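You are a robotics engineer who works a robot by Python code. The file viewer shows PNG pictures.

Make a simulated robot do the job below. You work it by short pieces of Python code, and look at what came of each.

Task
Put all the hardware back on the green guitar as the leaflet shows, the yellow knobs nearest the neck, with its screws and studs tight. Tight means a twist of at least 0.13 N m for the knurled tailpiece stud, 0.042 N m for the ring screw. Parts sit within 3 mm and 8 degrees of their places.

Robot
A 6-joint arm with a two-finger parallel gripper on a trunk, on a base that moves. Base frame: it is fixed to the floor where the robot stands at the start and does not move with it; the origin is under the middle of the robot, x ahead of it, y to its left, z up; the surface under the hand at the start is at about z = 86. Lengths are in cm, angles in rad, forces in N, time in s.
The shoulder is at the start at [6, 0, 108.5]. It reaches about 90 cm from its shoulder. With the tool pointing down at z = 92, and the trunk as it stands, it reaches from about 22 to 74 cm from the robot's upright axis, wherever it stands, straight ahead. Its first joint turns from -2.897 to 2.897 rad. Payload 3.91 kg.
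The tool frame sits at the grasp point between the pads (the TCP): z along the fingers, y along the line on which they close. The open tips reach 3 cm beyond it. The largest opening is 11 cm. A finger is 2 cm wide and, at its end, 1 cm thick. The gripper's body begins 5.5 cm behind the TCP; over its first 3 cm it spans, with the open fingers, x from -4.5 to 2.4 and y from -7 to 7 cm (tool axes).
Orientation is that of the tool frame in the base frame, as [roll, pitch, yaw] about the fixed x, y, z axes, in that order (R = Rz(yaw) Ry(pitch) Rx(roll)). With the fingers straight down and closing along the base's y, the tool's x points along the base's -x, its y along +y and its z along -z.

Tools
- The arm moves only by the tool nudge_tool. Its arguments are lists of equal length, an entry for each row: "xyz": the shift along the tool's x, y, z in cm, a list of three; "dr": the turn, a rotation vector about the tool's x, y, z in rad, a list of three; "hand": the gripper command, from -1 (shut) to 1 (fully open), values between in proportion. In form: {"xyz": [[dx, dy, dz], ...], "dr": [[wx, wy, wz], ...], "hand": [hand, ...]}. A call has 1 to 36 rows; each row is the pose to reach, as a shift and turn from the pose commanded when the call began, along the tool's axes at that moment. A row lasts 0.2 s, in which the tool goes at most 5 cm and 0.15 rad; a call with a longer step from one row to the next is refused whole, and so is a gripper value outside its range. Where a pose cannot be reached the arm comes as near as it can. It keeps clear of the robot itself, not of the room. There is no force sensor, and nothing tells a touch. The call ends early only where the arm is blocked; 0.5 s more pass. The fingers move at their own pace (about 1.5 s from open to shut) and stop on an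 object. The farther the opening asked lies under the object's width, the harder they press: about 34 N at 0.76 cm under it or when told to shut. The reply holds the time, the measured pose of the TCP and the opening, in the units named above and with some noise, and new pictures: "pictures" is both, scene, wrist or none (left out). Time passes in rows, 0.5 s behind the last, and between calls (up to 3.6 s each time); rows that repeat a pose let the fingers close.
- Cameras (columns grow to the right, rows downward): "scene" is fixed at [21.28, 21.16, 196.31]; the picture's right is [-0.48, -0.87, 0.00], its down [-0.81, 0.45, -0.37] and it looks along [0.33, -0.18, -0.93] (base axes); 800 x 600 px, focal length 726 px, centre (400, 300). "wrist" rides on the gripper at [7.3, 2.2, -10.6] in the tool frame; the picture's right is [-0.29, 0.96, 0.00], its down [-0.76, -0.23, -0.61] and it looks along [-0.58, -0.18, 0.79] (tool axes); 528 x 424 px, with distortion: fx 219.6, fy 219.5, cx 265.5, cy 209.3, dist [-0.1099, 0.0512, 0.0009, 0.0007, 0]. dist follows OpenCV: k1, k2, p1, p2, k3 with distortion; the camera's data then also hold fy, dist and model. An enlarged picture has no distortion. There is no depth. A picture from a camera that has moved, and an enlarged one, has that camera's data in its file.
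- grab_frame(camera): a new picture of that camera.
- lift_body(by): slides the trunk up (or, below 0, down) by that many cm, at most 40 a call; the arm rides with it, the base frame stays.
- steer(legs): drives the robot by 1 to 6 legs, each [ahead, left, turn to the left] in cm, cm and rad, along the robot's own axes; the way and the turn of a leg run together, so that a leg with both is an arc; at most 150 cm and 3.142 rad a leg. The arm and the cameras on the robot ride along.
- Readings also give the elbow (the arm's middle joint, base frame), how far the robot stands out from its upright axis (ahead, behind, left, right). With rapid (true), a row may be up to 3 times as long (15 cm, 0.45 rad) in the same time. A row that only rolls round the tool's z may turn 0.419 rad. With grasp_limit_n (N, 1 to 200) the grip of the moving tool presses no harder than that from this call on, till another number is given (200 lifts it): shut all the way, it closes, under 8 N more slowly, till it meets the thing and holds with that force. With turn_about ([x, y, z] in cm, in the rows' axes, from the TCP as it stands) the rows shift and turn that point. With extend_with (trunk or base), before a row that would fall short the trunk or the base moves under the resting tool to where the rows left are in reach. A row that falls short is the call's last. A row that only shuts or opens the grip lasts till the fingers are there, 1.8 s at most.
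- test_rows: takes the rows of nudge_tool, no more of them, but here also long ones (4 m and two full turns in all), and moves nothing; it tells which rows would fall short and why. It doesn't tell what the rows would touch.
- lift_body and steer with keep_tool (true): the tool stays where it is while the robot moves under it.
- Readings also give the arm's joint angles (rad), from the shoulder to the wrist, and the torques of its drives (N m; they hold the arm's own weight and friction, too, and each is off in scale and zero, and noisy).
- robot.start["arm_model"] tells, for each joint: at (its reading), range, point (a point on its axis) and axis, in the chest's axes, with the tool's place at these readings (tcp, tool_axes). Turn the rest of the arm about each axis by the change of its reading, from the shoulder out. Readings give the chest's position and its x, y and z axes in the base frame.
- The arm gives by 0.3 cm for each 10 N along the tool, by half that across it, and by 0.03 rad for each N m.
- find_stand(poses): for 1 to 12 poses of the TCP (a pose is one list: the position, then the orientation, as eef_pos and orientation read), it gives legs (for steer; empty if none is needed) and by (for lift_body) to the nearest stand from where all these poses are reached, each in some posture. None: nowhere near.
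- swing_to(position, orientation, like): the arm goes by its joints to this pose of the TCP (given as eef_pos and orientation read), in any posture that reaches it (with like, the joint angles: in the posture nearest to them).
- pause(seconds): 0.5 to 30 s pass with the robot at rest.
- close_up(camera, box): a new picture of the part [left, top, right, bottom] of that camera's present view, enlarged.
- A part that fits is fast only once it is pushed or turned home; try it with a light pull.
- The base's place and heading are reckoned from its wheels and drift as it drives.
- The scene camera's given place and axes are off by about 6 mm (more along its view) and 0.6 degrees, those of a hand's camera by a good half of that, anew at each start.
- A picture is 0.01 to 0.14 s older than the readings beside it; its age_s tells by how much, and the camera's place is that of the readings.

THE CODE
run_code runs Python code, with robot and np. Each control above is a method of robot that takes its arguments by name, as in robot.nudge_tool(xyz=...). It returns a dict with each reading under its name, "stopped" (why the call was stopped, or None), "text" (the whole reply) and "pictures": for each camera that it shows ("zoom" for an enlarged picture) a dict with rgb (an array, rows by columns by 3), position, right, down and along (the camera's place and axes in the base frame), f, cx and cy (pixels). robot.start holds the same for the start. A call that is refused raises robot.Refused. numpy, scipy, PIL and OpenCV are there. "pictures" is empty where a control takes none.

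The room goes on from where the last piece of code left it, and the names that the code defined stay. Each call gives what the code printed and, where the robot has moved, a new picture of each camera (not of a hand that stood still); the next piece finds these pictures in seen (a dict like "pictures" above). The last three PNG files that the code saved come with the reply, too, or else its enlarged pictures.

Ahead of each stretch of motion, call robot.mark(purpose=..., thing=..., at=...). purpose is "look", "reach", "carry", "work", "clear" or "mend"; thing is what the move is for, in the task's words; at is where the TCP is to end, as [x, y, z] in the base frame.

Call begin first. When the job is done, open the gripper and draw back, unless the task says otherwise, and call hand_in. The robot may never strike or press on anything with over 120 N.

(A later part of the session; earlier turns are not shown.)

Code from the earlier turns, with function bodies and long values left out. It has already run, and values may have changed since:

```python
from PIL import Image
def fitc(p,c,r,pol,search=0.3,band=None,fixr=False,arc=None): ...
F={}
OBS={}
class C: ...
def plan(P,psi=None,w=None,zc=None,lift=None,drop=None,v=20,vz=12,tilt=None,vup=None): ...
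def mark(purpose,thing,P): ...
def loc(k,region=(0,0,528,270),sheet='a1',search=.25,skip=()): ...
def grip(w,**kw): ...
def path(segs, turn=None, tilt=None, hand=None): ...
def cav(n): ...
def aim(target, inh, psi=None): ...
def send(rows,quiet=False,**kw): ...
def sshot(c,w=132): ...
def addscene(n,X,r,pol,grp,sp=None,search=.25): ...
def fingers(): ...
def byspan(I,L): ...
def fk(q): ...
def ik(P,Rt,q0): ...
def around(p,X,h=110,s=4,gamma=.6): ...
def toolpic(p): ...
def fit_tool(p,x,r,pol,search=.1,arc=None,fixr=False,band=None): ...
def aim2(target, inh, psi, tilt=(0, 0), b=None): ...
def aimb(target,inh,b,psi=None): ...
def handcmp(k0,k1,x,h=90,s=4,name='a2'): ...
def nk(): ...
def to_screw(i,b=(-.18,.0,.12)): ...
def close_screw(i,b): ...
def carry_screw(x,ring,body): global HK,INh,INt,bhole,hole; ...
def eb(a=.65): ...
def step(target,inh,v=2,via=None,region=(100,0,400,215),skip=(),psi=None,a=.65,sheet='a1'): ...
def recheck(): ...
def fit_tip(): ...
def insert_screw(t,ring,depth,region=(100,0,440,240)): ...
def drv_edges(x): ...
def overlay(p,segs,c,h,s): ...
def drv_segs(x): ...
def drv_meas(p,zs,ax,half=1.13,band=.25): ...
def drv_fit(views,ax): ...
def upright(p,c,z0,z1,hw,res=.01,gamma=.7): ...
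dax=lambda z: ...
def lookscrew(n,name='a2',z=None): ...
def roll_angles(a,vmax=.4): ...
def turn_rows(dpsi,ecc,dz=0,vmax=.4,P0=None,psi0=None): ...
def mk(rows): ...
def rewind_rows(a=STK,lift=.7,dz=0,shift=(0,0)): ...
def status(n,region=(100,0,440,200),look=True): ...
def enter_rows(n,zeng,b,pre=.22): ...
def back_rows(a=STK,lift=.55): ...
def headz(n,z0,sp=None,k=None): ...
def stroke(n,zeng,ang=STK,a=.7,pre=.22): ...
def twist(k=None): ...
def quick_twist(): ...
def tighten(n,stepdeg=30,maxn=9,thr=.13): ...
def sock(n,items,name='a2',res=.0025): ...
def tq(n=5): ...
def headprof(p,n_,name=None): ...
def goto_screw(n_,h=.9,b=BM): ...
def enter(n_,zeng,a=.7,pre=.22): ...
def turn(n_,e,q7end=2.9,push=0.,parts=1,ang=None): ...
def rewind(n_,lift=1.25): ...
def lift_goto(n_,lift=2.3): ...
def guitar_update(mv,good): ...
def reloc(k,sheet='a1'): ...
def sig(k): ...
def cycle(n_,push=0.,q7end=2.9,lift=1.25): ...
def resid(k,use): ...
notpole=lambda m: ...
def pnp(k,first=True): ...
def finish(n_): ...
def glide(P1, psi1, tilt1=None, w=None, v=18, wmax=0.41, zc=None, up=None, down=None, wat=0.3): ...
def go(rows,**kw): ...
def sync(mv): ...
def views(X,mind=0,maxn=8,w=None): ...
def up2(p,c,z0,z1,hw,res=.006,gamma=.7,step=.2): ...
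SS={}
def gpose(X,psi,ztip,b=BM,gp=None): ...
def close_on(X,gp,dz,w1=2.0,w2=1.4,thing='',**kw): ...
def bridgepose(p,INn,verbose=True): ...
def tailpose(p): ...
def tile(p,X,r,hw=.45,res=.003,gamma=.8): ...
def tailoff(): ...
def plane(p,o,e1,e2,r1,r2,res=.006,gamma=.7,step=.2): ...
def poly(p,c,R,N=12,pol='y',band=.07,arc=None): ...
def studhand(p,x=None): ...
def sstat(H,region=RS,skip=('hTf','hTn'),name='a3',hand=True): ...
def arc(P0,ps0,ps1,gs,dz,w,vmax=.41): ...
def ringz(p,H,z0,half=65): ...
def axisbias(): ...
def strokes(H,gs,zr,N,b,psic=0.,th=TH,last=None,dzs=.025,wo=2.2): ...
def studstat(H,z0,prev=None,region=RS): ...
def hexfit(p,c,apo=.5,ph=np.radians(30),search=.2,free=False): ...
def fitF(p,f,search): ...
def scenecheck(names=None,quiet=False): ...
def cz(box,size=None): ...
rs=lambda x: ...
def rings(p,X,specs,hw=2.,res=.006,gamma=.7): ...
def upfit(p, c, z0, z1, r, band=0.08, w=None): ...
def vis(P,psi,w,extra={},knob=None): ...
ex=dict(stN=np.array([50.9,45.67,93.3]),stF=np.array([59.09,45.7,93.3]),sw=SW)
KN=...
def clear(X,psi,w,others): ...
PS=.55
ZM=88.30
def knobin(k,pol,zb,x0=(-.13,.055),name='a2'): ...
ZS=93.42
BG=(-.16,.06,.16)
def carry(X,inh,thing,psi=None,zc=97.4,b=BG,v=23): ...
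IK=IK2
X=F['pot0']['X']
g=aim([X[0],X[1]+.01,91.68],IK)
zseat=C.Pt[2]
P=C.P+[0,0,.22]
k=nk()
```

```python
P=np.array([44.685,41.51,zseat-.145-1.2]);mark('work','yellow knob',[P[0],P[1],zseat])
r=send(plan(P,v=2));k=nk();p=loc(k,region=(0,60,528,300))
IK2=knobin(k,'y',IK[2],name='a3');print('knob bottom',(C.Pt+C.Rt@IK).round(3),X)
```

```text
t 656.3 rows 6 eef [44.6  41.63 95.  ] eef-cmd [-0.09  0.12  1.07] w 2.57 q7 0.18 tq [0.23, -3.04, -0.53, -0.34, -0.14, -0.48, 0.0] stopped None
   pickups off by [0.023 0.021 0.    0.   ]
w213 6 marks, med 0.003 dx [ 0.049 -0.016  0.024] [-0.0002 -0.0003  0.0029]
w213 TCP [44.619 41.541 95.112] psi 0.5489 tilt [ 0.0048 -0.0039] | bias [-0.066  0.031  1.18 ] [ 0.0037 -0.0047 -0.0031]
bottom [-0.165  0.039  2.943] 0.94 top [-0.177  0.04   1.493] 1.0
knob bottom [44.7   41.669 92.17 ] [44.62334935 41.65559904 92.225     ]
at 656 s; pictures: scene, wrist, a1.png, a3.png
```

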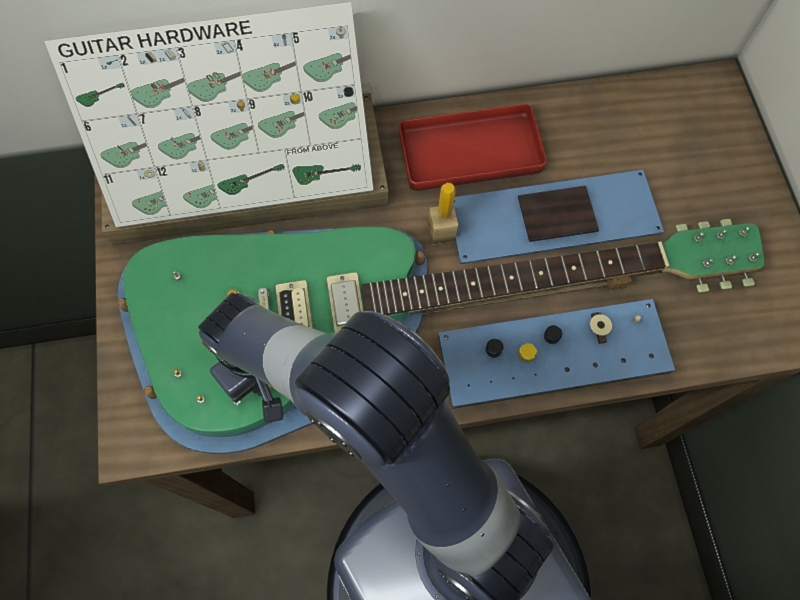

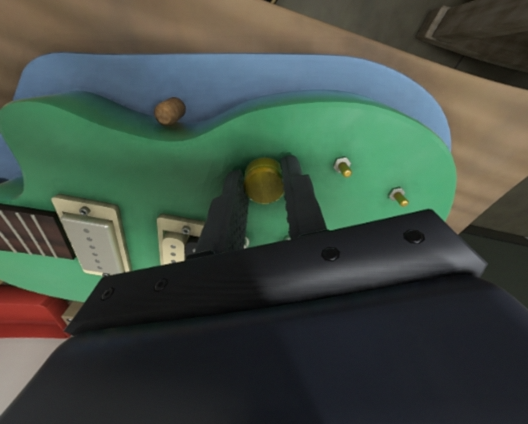

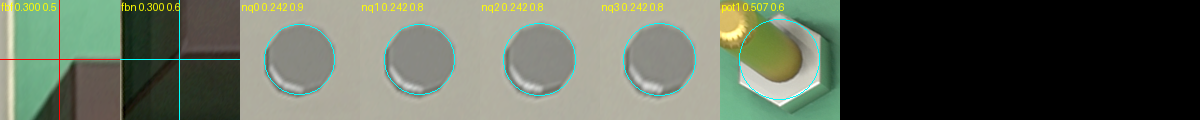

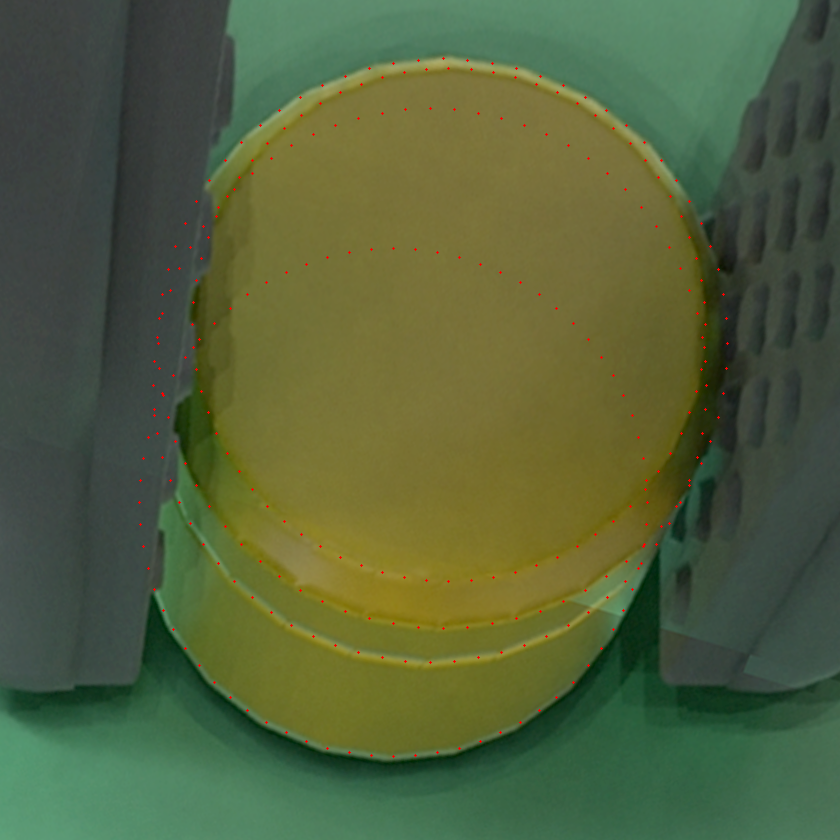

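```python
z1=C.Pt[2]
P=C.P.copy();P[2]=z1-.145+.33;mark('work','yellow knob',C.Pt)
r=send(plan(P,v=3));k=nk();p=loc(k,region=(0,60,528,300))
IK3=knobin(k,'y',IK[2],name=None);print('TCP rise',(C.Pt[2]-z1).round(3))
```

```text
t 657.5 rows 5 eef [44.52 41.48 95.52] eef-cmd [-0.17 -0.03  0.22] w 2.54 q7 0.183 tq [-0.24, -13.88, -0.44, -4.51, -0.04, 0.02, 0.05] stopped None
   pickups off by [0.014 0.015 0.    0.   ]
w214 8 marks, med 0.003 dx [ 0.139 -0.017 -0.015] [-0.0014 -0.0008  0.0008]
w214 TCP [44.601 41.528 95.45 ] psi 0.5489 tilt [ 0.0019 -0.0003] | bias [-0.084  0.018  0.154] [ 0.0009 -0.0012 -0.0031]
bottom [-0.174  0.035  2.943] 0.93 top [-0.196  0.034  1.493] 1.0
TCP rise 0.339
at 658 s; pictures: scene, wrist, a1.png
```

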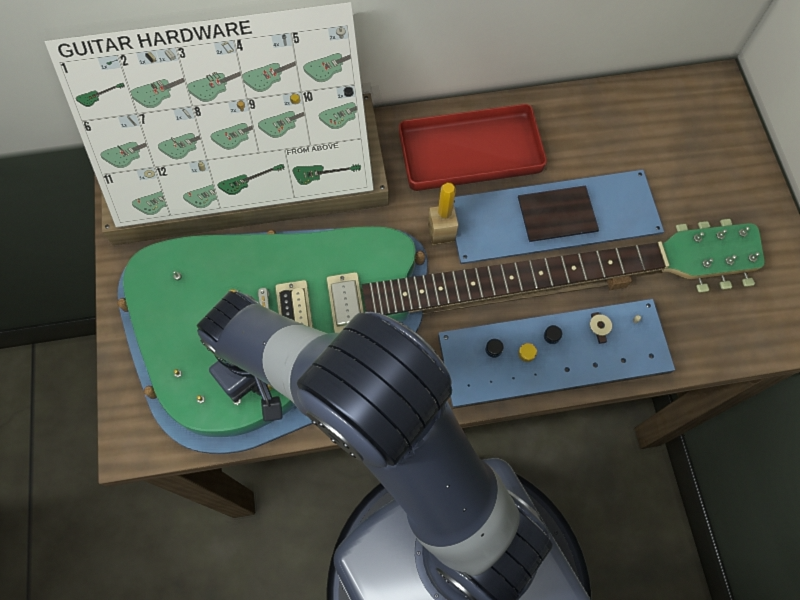

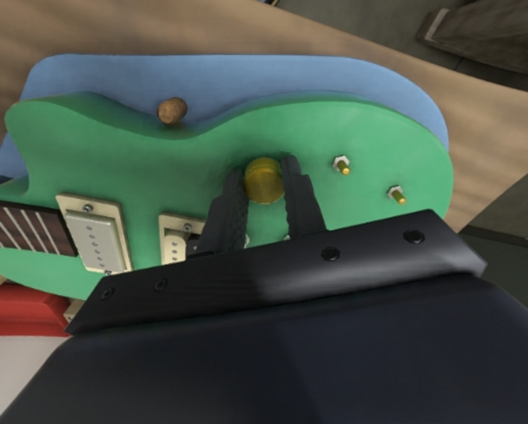

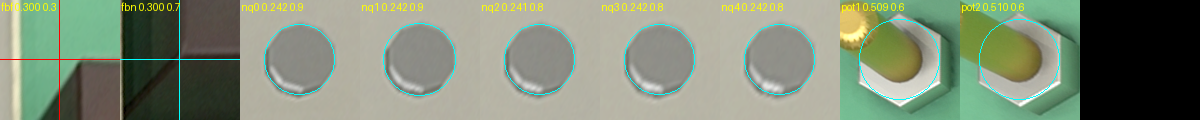

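```python
P=C.P+[-.02,0,-.42];mark('carry','yellow knob',C.Pt-[0,0,.34]);send(plan(P,v=2))
def fetch(X,thing,left,wrel=3.2,wopen=3.4,psi=None,zt=.42,rise=2.2,b=(-.07,.14,.24),zc=97.2,close=(3.1,2.8)):
    psi=PS if psi is None else psi
    up=C.P+[0,0,rise];mark('clear',left,up);grip(wrel)
    Pg=gpose(X,psi,ZM+zt,b);mark('reach',thing,Pg)
    rows=path([(up,8,.5),([Pg[0],Pg[1],zc],23,3.5),(Pg,8,0)],turn=(psi,1,1),hand=[(1,.3,wopen)])
    if close: rows+=[(Pg,psi,C.tilt.copy(),w) for w in (*close,0)]
    return go(rows)
r=fetch(KN['Y2'],'second yellow knob','yellow knob')
k=nk();p=loc(k,region=(0,0,528,270))
e=C.Rt.T@(np.array([*KN['Y2'],ZM])-C.Pt);print(e)
IK=knobin(k,'y',e[2],x0=(e[0],.055),name='a3')
sp=sshot(F['pot0']['X']);SS['kn0']=sp
q=fitc(sp,[*F['pot0']['X'][:2],92.32+1.45],1.34,'r',.3,arc=(-70,110));print(q,F['pot0']['X'])
Image.fromarray(rings(sp,np.array([*F['pot0']['X'][:2],93.2]),[(F['pot0']['X'],r_,92.32+z_) for r_,z_ in((1.35,0),(1.35,1.45),(1.2,1.6))],hw=2.2,res=.006)).save('a2.png')
```

```text
t 658.3 rows 3 eef [44.63 41.49 95.  ] eef-cmd [-0.04 -0.02  0.12] w 2.54 q7 0.182 tq [0.66, -11.74, -0.45, -3.77, -0.04, -0.02, 0.0] stopped None
t 659.3 rows 1 eef [44.62 41.49 94.92] eef-cmd [-0.05 -0.02  0.04] w 3.15 q7 0.176 tq [0.14, -13.82, -0.47, -4.66, -0.03, 0.05, 0.04] stopped None
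t 664.8 rows 20 eef [43.71  1.99 91.51] eef-cmd [-0.12  0.04  0.18] w 2.6 q7 -1.028 tq [-0.16, -12.25, -0.44, -3.0, 0.01, 0.01, 0.02] stopped None
w215 8 marks, med 0.002 dx [-0.096  0.024 -0.025] [ 0.      0.0007 -0.0018]
w215 TCP [43.769  2.007 91.521] psi 0.5519 tilt [0.0027 0.0026] | bias [-0.057  0.06   0.191] [0.0017 0.0018 0.0019]
[-0.16370093  0.11736764  3.22127997]
bottom [-0.215  0.06   3.221] 0.92 top [-0.175  0.076  1.771] 1.0
{'c': array([44.62589829, 41.62739362, 93.77      ]), 'r': np.float64(1.339007905321544), 'inl': 1.0, 'con': 68.65650399442661} [44.62334935 41.65559904 92.225     ]
at 665 s; pictures: scene, wrist, a1.png, a3.png, a2.png
```

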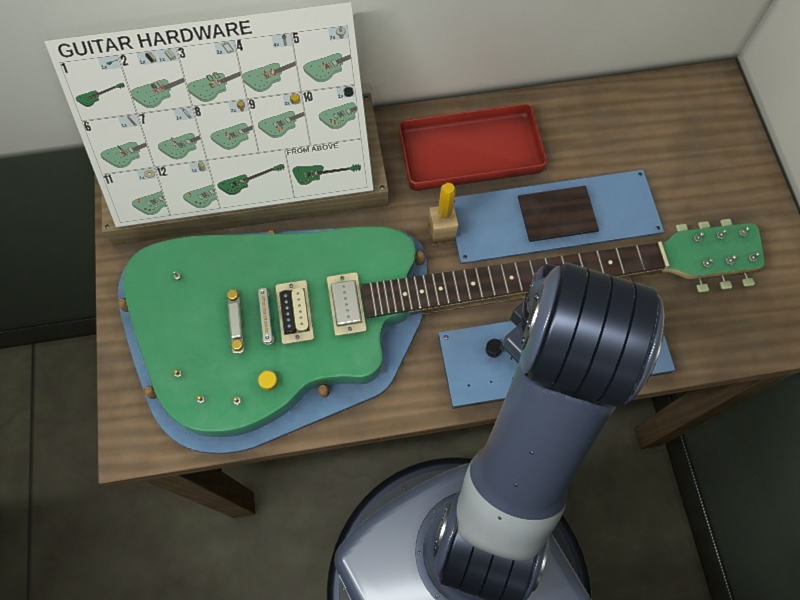

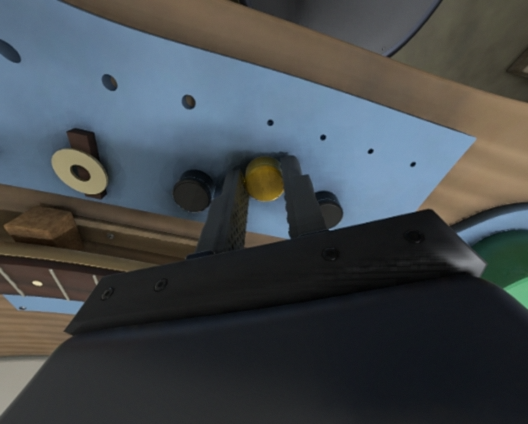

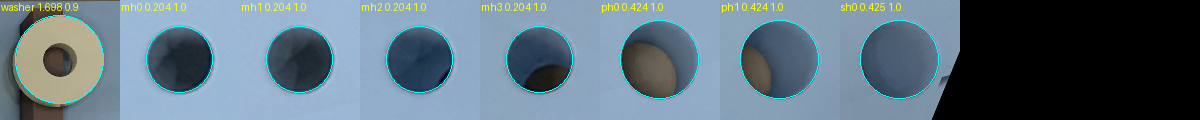

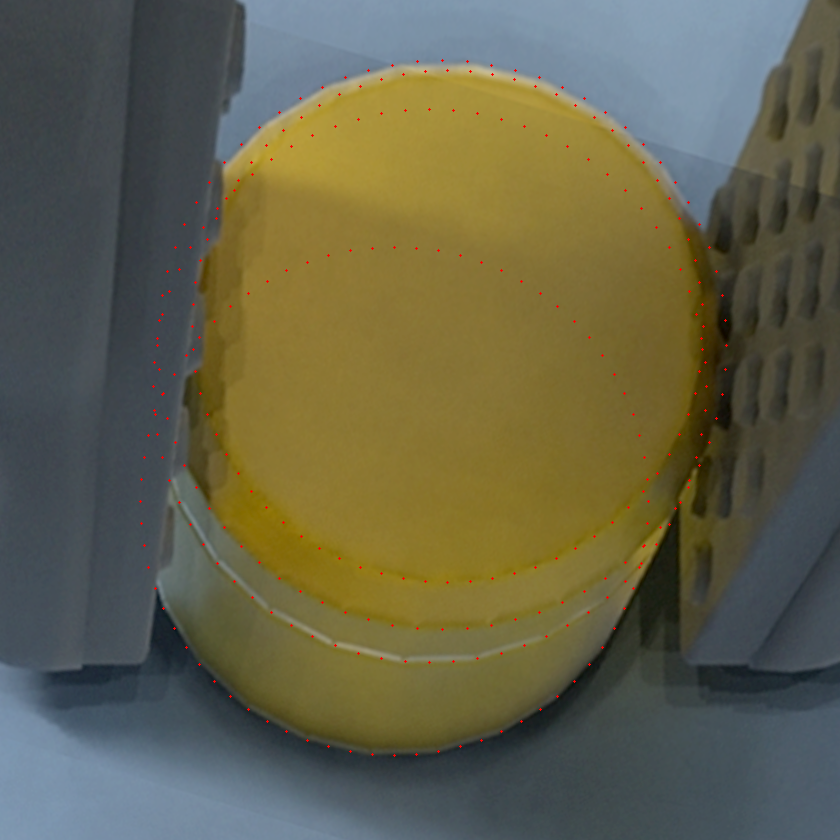

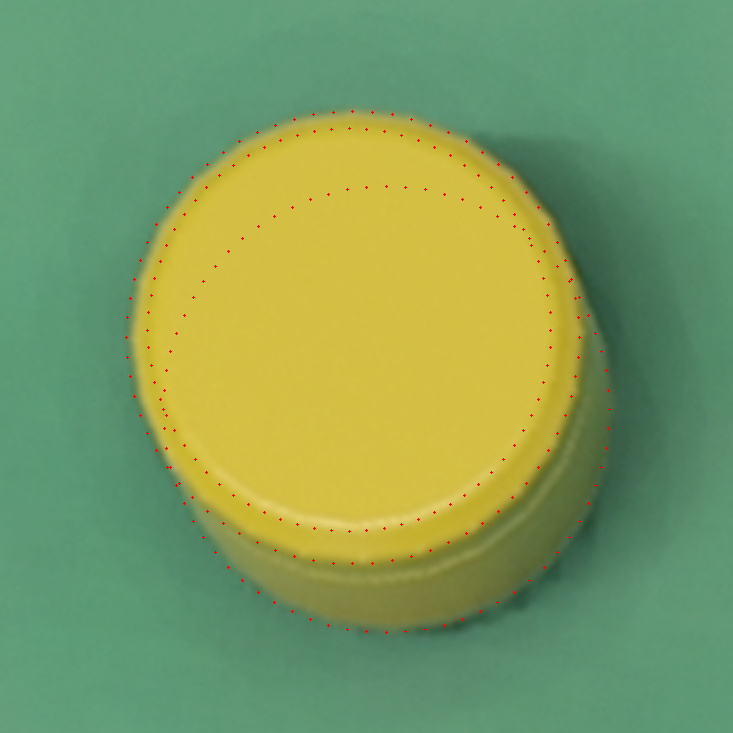

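```python
for i in (1,2,3):
    X=F['pot%d'%i]['X']
    for psi in(0.1,.25,.35,.45,.55,.7):
        o=[vis(np.array([X[0],X[1],z]),psi,2.7,ex) for z in(97,95.6)]
        print(i,psi,[(len(a),[n for n in a if n[:2] not in('nq','yk','yc')]) for a in o])
```

```text
1 0.1 [(1, ['pot2']), (1, ['pot2'])]
1 0.25 [(1, ['pot2']), (1, ['pot2'])]
1 0.35 [(1, ['pot2']), (2, ['pot2'])]
1 0.45 [(4, []), (2, [])]
1 0.55 [(6, []), (5, [])]
1 0.7 [(13, []), (8, [])]
2 0.1 [(1, ['pot1']), (1, ['pot1'])]
2 0.25 [(3, ['pot1']), (1, ['pot1'])]
2 0.35 [(6, ['pot1']), (4, ['pot1'])]
2 0.45 [(9, ['pot1', 'stN']), (9, ['pot1', 'stN'])]
2 0.55 [(11, ['pot1', 'stN']), (12, ['pot1', 'stN'])]
2 0.7 [(13, ['pot1', 'stN']), (14, ['pot1', 'stN'])]
3 0.1 [(8, ['pot1', 'pot2', 'stN']), (8, ['pot1', 'pot2', 'stN'])]
3 0.25 [(11, ['pot1', 'pot2', 'stN']), (12, ['pot1', 'pot2', 'stN'])]
3 0.35 [(13, ['pot1', 'pot2', 'stN']), (14, ['pot1', 'pot2', 'stN'])]
3 0.45 [(14, ['pot1', 'pot2', 'stN']), (13, ['pot1', 'pot2', 'stN'])]
3 0.55 [(13, ['pot1', 'pot2', 'stN', 'stF']), (8, ['pot1', 'pot2', 'stN'])]
3 0.7 [(7, ['pot1', 'pot2', 'stN', 'stF']), (4, ['pot1', 'pot2', 'stN', 'stF'])]
at 665 s; pictures: none, as the robot has not moved
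```

```python
_fitF0=fitF
def fitF(p,f,search):
    if f.get('knob'):
        d=f['X']-p['position'];az=np.degrees(np.arctan2(d[1],d[0]))
        if np.hypot(*d[:2])>-d[2]*.93: return None
        return fitc(p,f['X'],f['r'],f['pol'],0,arc=(az-88,az+88),band=.2)
    return _fitF0(p,f,search)
def addknob(i,pol):
    X=F['pot%d'%i]['X'];F['kn%d'%i]=f=dict(X=np.array([X[0],X[1],93.77]),r=1.338,pol=pol,grp='knob',on=True,knob=True)
    sp=sshot(f['X']);SS['kn%d'%i]=sp;q=fitF(sp,f,0);print('knob',i,(q['c']-X)[:2].round(3),round(q['r'],3),q['inl']);f['X']=q['c'];return sp
addknob(0,'r')
def carry(X,inh,thing,psi=None,zc=97.4,b=BG,v=23,bl=1.6):
    psi=C.psi if psi is None else psi
    g=aim2(X,inh,psi,b=b);mark('carry',thing,g['P']);P=g['P']
    return go(path([([C.P[0],C.P[1],zc],12,3.),([P[0],P[1],zc],v,bl),(P,4,0)],turn=(g['psi'],1,1),tilt=g['tilt']))
BG=(-.12,.01,.14);BM=np.array(BG)
X=F['pot1']['X'];T=np.array([X[0],X[1],ZS+.35])
r=carry(T,IK,'second yellow knob',PS,zc=97.9,b=BG);F['pot1']['on']=False
k=nk();p=loc(k,region=(0,0,528,300))
IK=knobin(k,'y',IK[2],x0=IK[:2],name='a3');print('off',(C.Pt+C.Rt@IK-T).round(3))
```

```text
knob 0 [ 0.002 -0.028] 1.34 1.0
t 669.1 rows 17 eef [42.46 46.45 97.  ] eef-cmd [-0.14  0.09  0.15] w 2.6 q7 0.305 tq [0.43, -14.73, -0.61, -4.94, -0.01, -0.02, 0.01] stopped None
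w216 14 marks, med 0.005 dx [-0.011  0.015 -0.132] [-0.0008 -0.      0.0021]
w216 TCP [42.485 46.373 96.982] psi 0.5531 tilt [-0.0003 -0.0019] | bias [-0.112  0.007  0.13 ] [ 0.0013 -0.0002  0.005 ]
bottom [-0.218  0.059  3.221] 0.98 top [-0.194  0.063  1.771] 1.0
off [ 0.027 -0.004 -0.009]
at 669 s; pictures: scene, wrist, a1.png, a3.png
```

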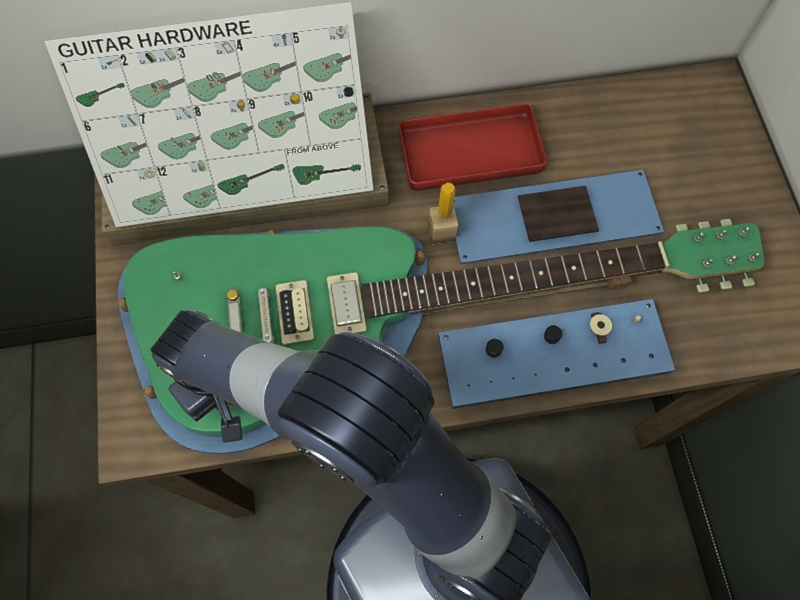

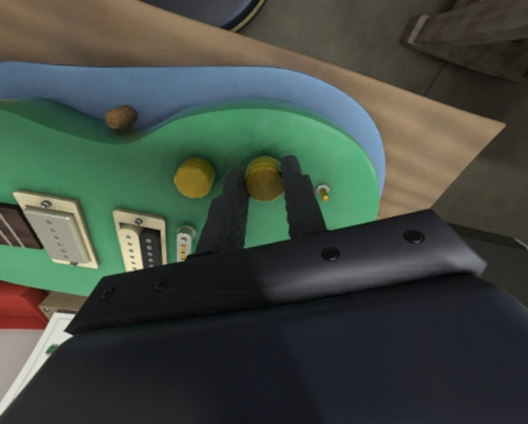

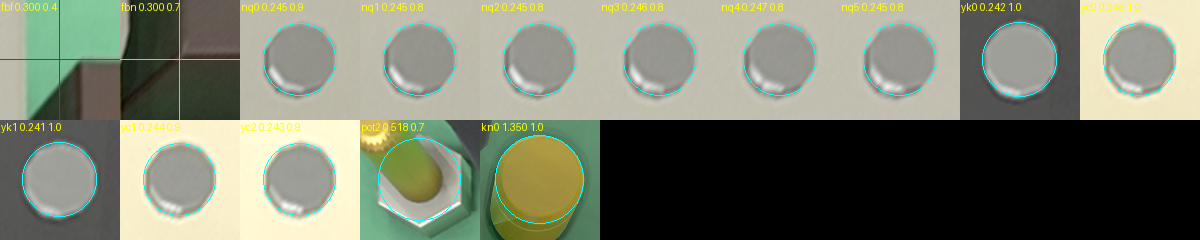

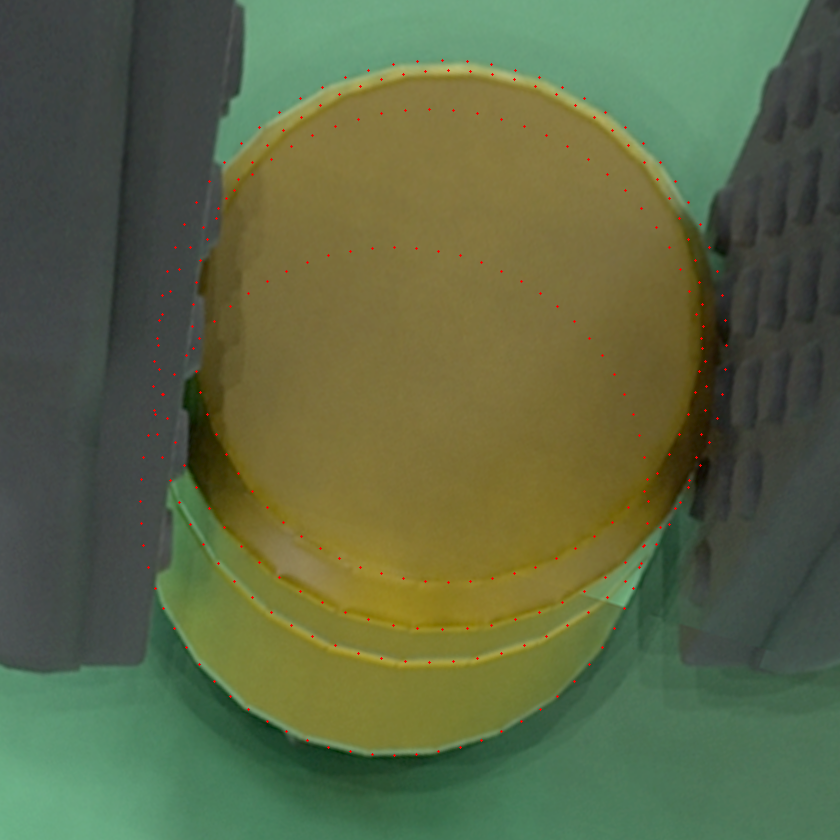

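```python
def seat(X,inh,thing,z=92.33,pre=.3,via=93.55,region=(0,0,528,300)):
    b=eb();mark('carry',thing,aimb([X[0],X[1],z],inh,b)['P']+b)
    return step([X[0],X[1],z-pre],inh,v=2.2,via=[X[0],X[1],via],region=region)
k,e=seat(X,IK,'second yellow knob')
I2=knobin(k,'y',IK[2],x0=IK[:2],name=None);print('knob bottom',(C.Pt+C.Rt@IK).round(3),X)
```

```text
t 670.8 rows 7 eef [42.44 46.23 95.49] eef-cmd [-0.13 -0.14  0.37] w 2.6 q7 0.304 tq [0.12, -9.81, -0.21, -3.17, 0.03, -0.11, 0.02] stopped None
w217 10 marks, med 0.002 dx [-0.015 -0.072  0.078] [-0.0011 -0.0005 -0.0005]
w217 TCP [42.445 46.346 95.556] psi 0.5516 tilt [ 0.0026 -0.0018] | bias [-0.127 -0.023  0.439] [ 0.0043 -0.0001  0.0035]
   off target [-0.012 -0.022  0.305]
bottom [-0.217  0.057  3.221] 0.98 top [-0.195  0.063  1.771] 1.0
knob bottom [42.595 46.514 92.335] [42.6072602  46.53564433 92.225     ]
at 671 s; pictures: scene, wrist, a1.png
```

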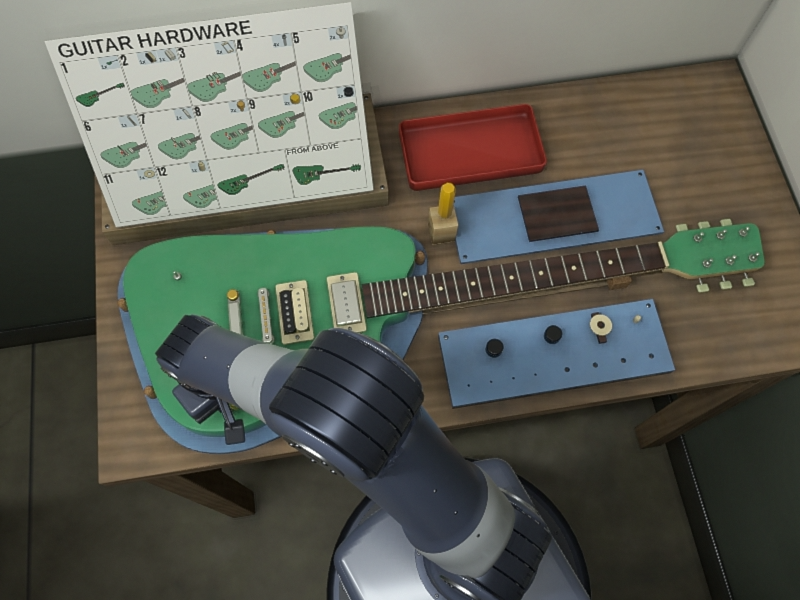

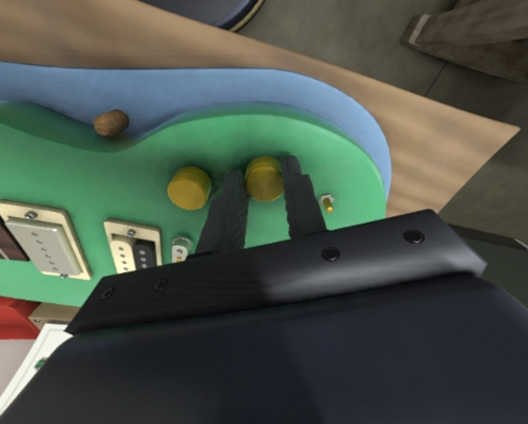

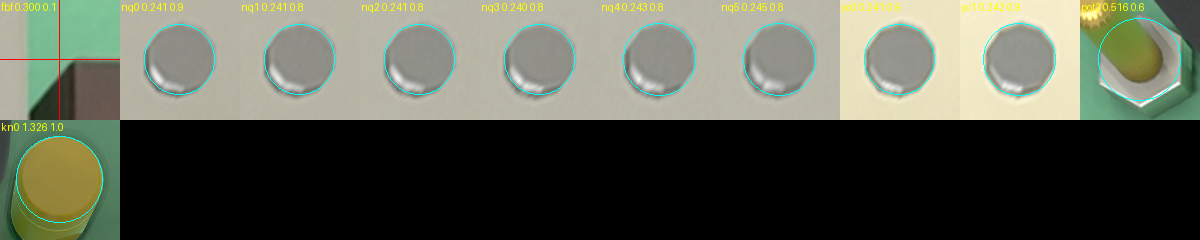

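```python
r=fetch(KN['K1'],'black knob','second yellow knob',rise=2.45,b=(-.07,.11,.22))
k=nk();p=loc(k,region=(0,0,528,270))
e=C.Rt.T@(np.array([*KN['K1'],ZM])-C.Pt);print(e)
IK=knobin(k,'d',e[2],x0=(e[0],.055),name='a3')
sp=addknob(1,'r')
Image.fromarray(rings(sp,np.array([*F['pot1']['X'][:2],93.2]),[(F['pot1']['X'],r_,92.32+z_) for r_,z_ in((1.35,0),(1.35,1.45),(1.2,1.6))],hw=2.2,res=.008)).save('a2.png')
```

```text
t 671.4 rows 1 eef [42.35 46.3  95.12] eef-cmd [-0.22 -0.07  0.  ] w 3.16 q7 0.304 tq [-0.01, -15.33, -0.35, -5.02, -0.08, 0.0, 0.09] stopped None
t 676.6 rows 20 eef [45.24  6.9  91.54] eef-cmd [-0.13  0.04  0.19] w 2.55 q7 -0.857 tq [0.24, -12.01, -0.62, -2.86, -0.03, -0.07, 0.11] stopped None
w218 5 marks, med 0.003 dx [-0.051 -0.05  -0.008] [-0.0003  0.0002 -0.0006]
w218 TCP [45.332  6.931 91.434] psi 0.5507 tilt [-0.0018 -0.0049] | bias [-0.036  0.07   0.084] [-0.0002 -0.0031  0.0007]
[-0.11138493  0.11956124  3.13434898]
bottom [-0.136  0.043  3.134] 0.49 top [-0.085  0.075  1.684] 0.99
knob 1 [0.024 0.013] 1.34 1.0
at 677 s; pictures: scene, wrist, a1.png, a3.png, a2.png
```

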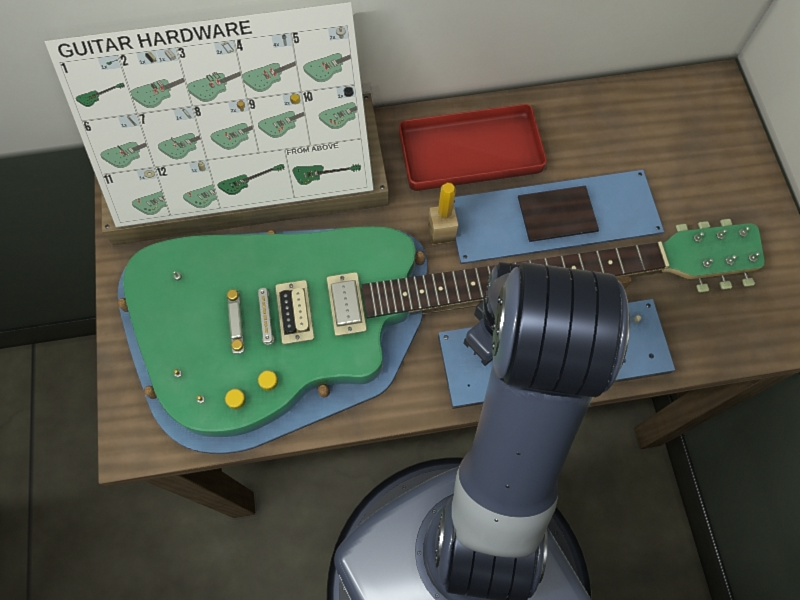

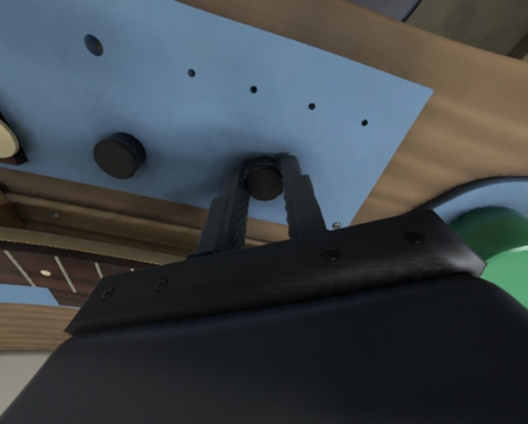

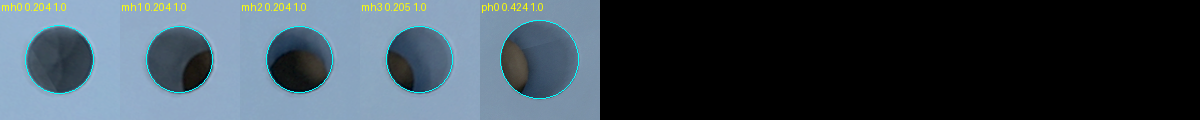

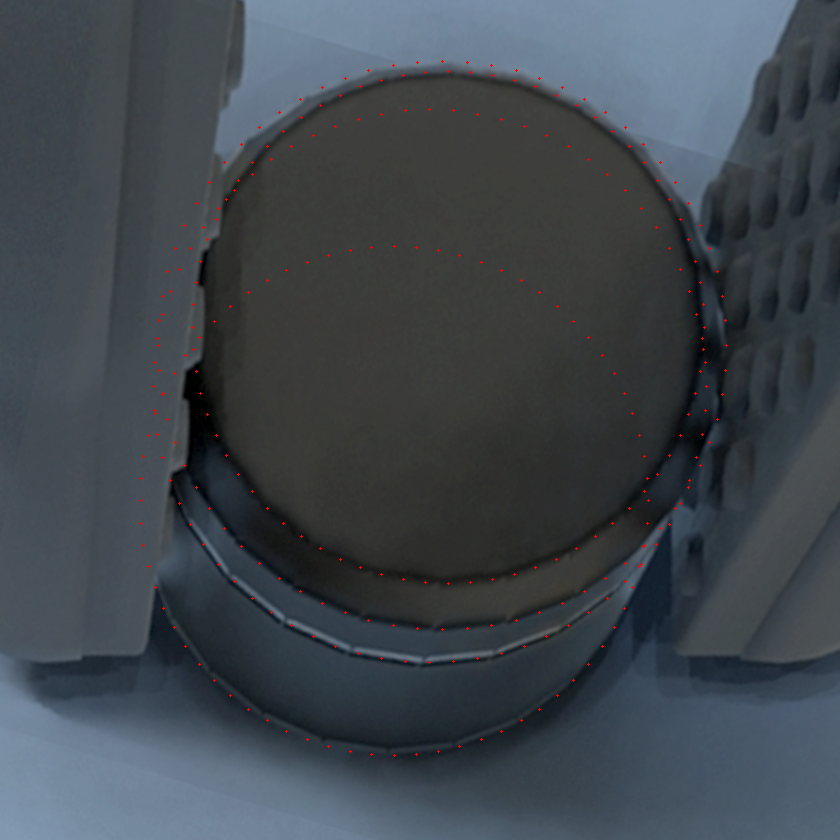

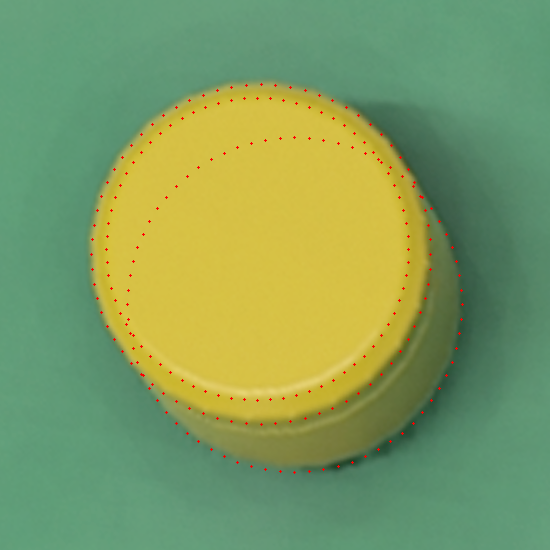

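```python
X=F['pot2']['X'];T=np.array([X[0],X[1],ZS+.35])
r=carry(T,IK,'black knob',PS,zc=97.85,b=BG,bl=1.4);F['pot2']['on']=False
k=nk();p=loc(k,region=(0,0,528,300))
IK=knobin(k,'dg',IK[2],x0=IK[:2],name='a3');print('off',(C.Pt+C.Rt@IK-T).round(3))
```

```text
t 681.0 rows 17 eef [43.56 51.64 96.91] eef-cmd [-0.18  0.03  0.15] w 2.55 q7 0.367 tq [0.47, -17.22, -0.23, -5.27, 0.04, -0.01, 0.03] stopped None
w219 14 marks, med 0.007 dx [0.1   0.022 0.017] [-0.0015  0.0015 -0.001 ]
w219 TCP [43.58  51.746 96.91 ] psi 0.5497 tilt [-0.0021  0.0005] | bias [-0.161  0.139  0.146] [-0.0023 -0.0027  0.0004]
bottom [-0.16   0.053  3.134] 0.93 top [-0.083  0.077  1.684] 0.94
off [-0.036  0.133  0.005]
at 681 s; pictures: scene, wrist, a1.png, a3.png
```

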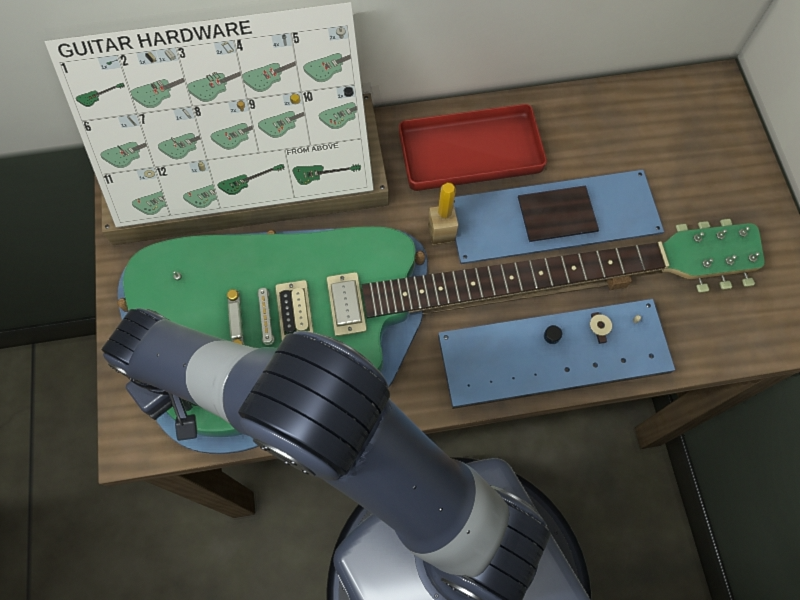

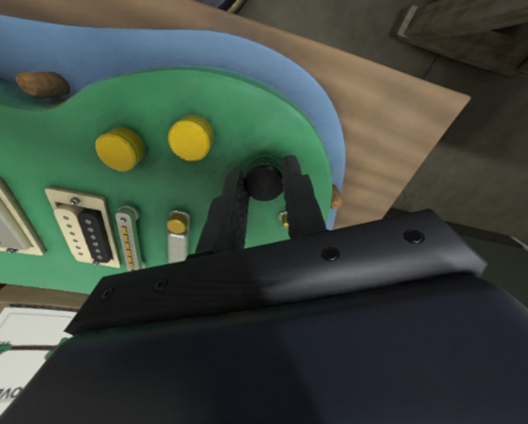

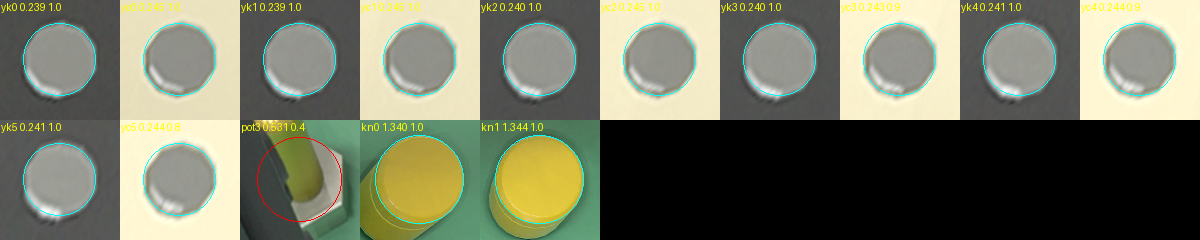

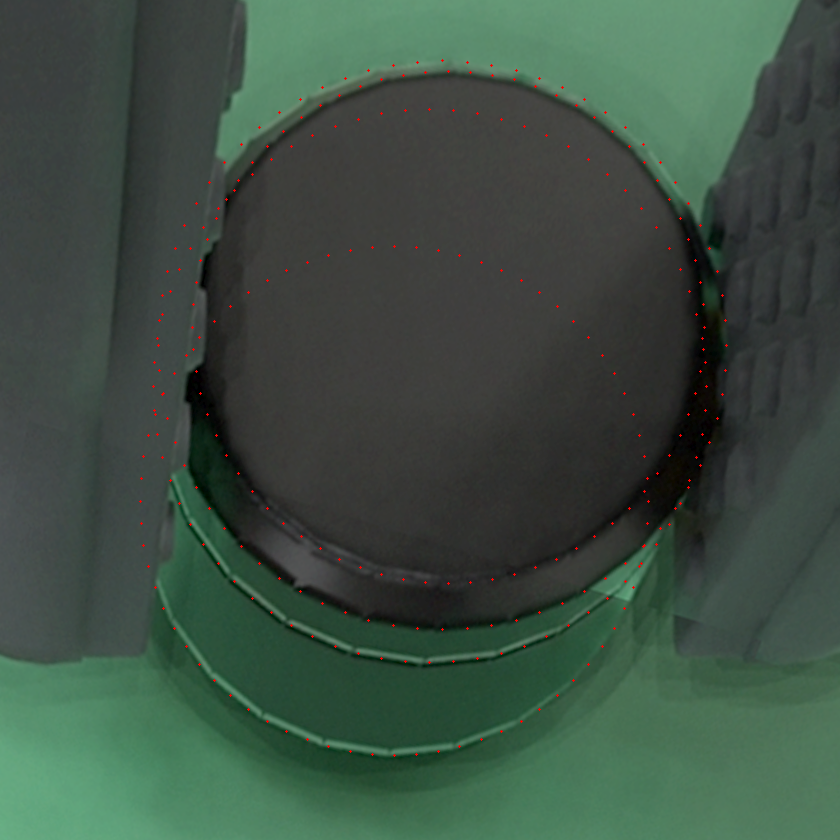

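```python
BM=np.array([-.14,.06,.14])
k,e=seat(X,IK,'black knob')
I2=knobin(k,'dg',IK[2],x0=IK[:2],name=None);print('knob bottom',(C.Pt+C.Rt@IK).round(3),X)
```

```text
t 682.6 rows 7 eef [43.6  51.61 95.42] eef-cmd [-0.16  0.11  0.4 ] w 2.55 q7 0.363 tq [0.75, -12.44, -0.29, -3.34, -0.29, 0.28, 0.09] stopped None
drop ['hPf', 'hPn', 'zk0', 'zk1', 'zc1', 'zk2', 'zc2', 'zk3', 'zc3', 'zk4', 'zc4', 'zk5', 'zc5', 'rNf', 'nq0', 'nq1', 'nq2', 'nq3', 'nq4', 'nq5']
w220 13 marks, med 0.005 dx [-0.124 -0.08   0.044] [-0.0024  0.0004 -0.001 ]
w220 TCP [43.61  51.601 95.447] psi 0.5494 tilt [-0.0021 -0.001 ] | bias [-0.16   0.099  0.426] [-0.0022 -0.0041  0.0001]
   off target [-0.001 -0.013  0.283]
bottom [-0.161  0.053  3.134] 0.83 top [-0.077  0.071  1.684] 0.88
knob bottom [43.683 51.713 92.313] [43.68428771 51.72526155 92.225     ]
at 683 s; pictures: scene, wrist, a1.png
```

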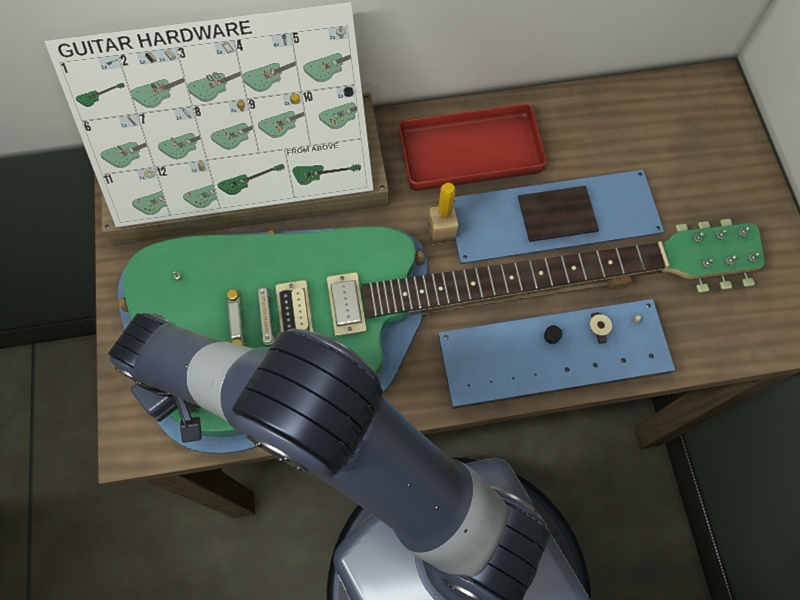

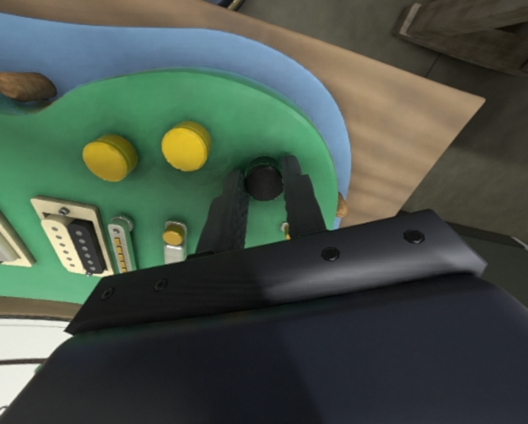

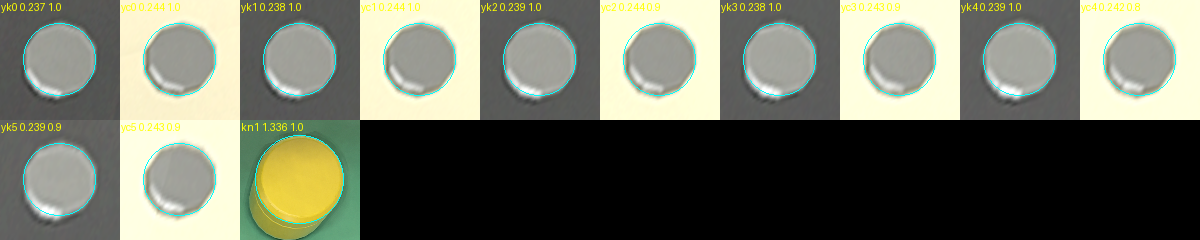

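```python
OBS.pop('w221',None)
r=fetch(KN['K2'],'second black knob','black knob',rise=2.55,b=(-.06,.10,.19),zc=97.3)
k=nk();p=loc(k,region=(0,0,528,270))
e=C.Rt.T@(np.array([*KN['K2'],ZM])-C.Pt);print(e)
IK=knobin(k,'d',e[2],x0=(e[0],.055),name='a3')
sp=addknob(2,'dg')
Image.fromarray(rings(sp,np.array([*F['pot2']['X'][:2],93.2]),[(F['pot2']['X'],r_,92.32+z_) for r_,z_ in((1.35,0),(1.35,1.45),(1.2,1.6))],hw=2.2,res=.008)).save('a2.png')
```

```text
t 683.2 rows 1 eef [43.56 51.37 95.15] eef-cmd [-0.21 -0.13  0.13] w 3.13 q7 0.363 tq [0.1, -16.88, -0.44, -5.36, -0.03, 0.08, 0.03] stopped None
t 689.5 rows 24 eef [45.97 -2.58 91.41] eef-cmd [-0.07  0.03  0.03] w 2.56 q7 -1.107 tq [0.01, -14.27, -0.6, -3.8, -0.04, 0.01, 0.03] stopped None
w221 9 marks, med 0.003 dx [-0.059 -0.108  0.082] [ 0.0004 -0.0002 -0.0013]
w221 TCP [45.903 -2.478 91.355] psi 0.5499 tilt [0.0007 0.0052] | bias [-0.137  0.127 -0.025] [ 0.0005  0.002  -0.0001]
[-0.19393977 -0.01803987  3.05418434]
bottom [-0.193  0.045  3.054] 0.56 top [-0.138  0.063  1.604] 0.99
knob 2 [0.025 0.016] 1.337 1.0
at 690 s; pictures: scene, wrist, a1.png, a3.png, a2.png
```

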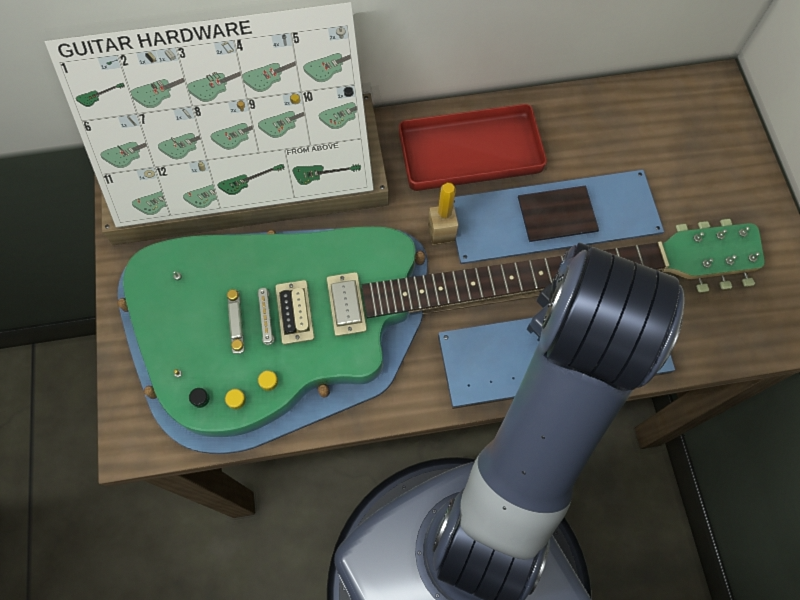

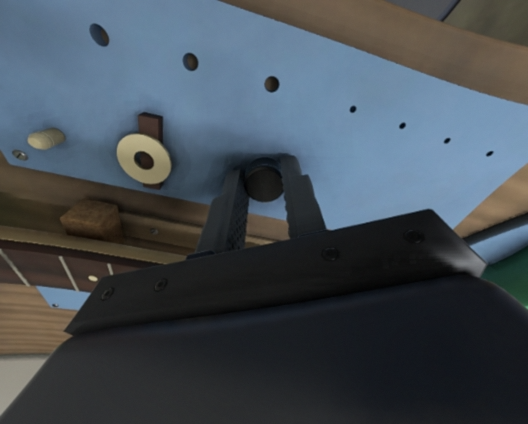

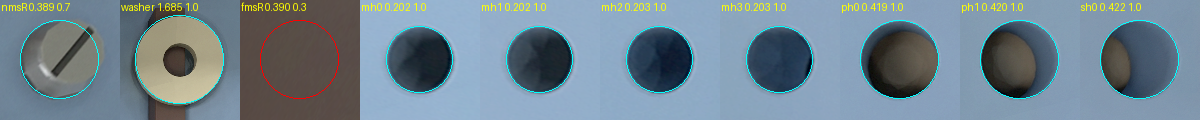

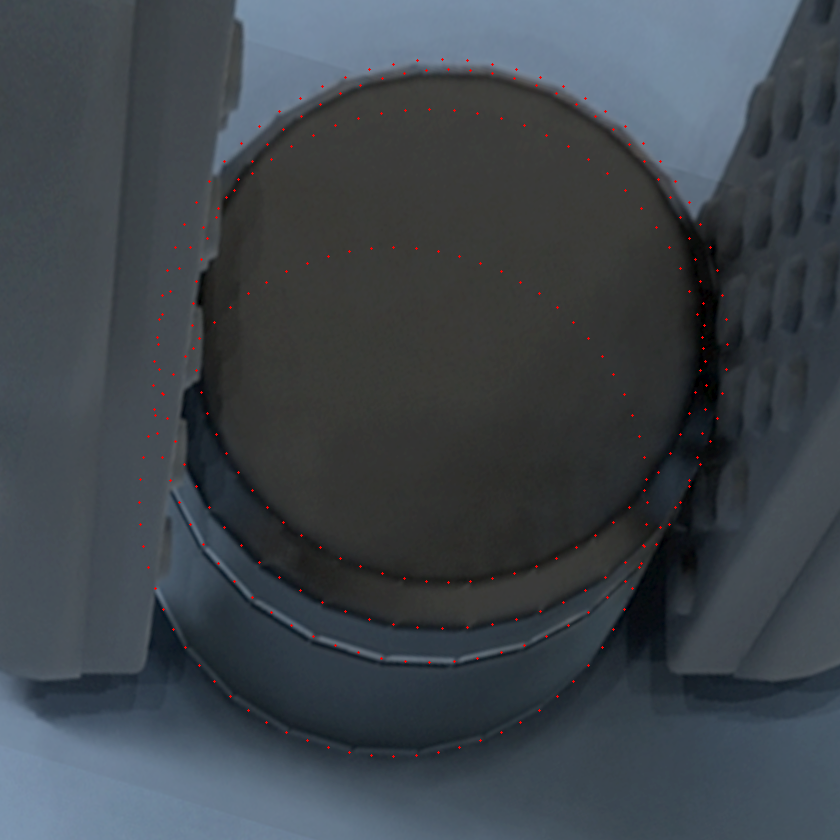

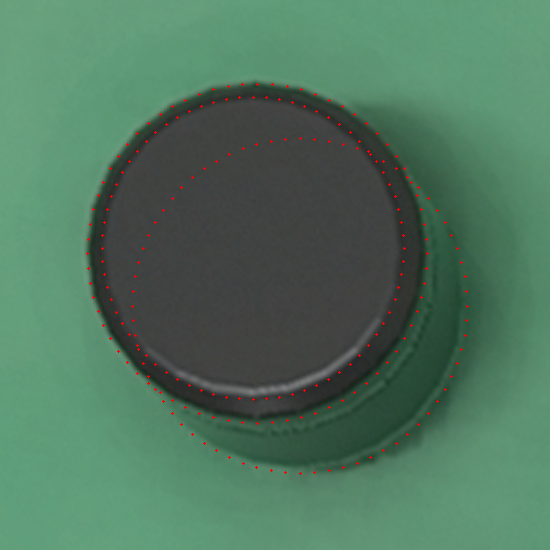

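```python
X=F['pot3']['X'];T=np.array([X[0],X[1],ZS+.35]);BG=(-.15,.07,.14)
r=carry(T,IK,'second black knob',.35,zc=97.7,b=BG,bl=1.8);F['pot3']['on']=False
k=nk();p=loc(k,region=(0,0,528,300))
IK=knobin(k,'dg',IK[2],x0=IK[:2],name='a3');print('off',(C.Pt+C.Rt@IK-T).round(3))
```

```text
t 694.2 rows 19 eef [47.99 54.49 96.94] eef-cmd [-0.18 -0.17  0.26] w 2.56 q7 0.529 tq [0.19, -18.88, -0.4, -6.01, 0.0, 0.1, 0.02] stopped None
w222 14 marks, med 0.008 dx [ 0.057 -0.009 -0.138] [-0.0017  0.0001 -0.0011]
w222 TCP [48.009 54.665 96.835] psi 0.3515 tilt [-0.0011 -0.0018] | bias [-0.165  0.004  0.151] [-0.0005  0.0003  0.0014]
bottom [-0.211  0.048  3.054] 0.93 top [-0.128  0.064  1.604] 0.86
off [-0.007 -0.065  0.011]
at 694 s; pictures: scene, wrist, a1.png, a3.png
```

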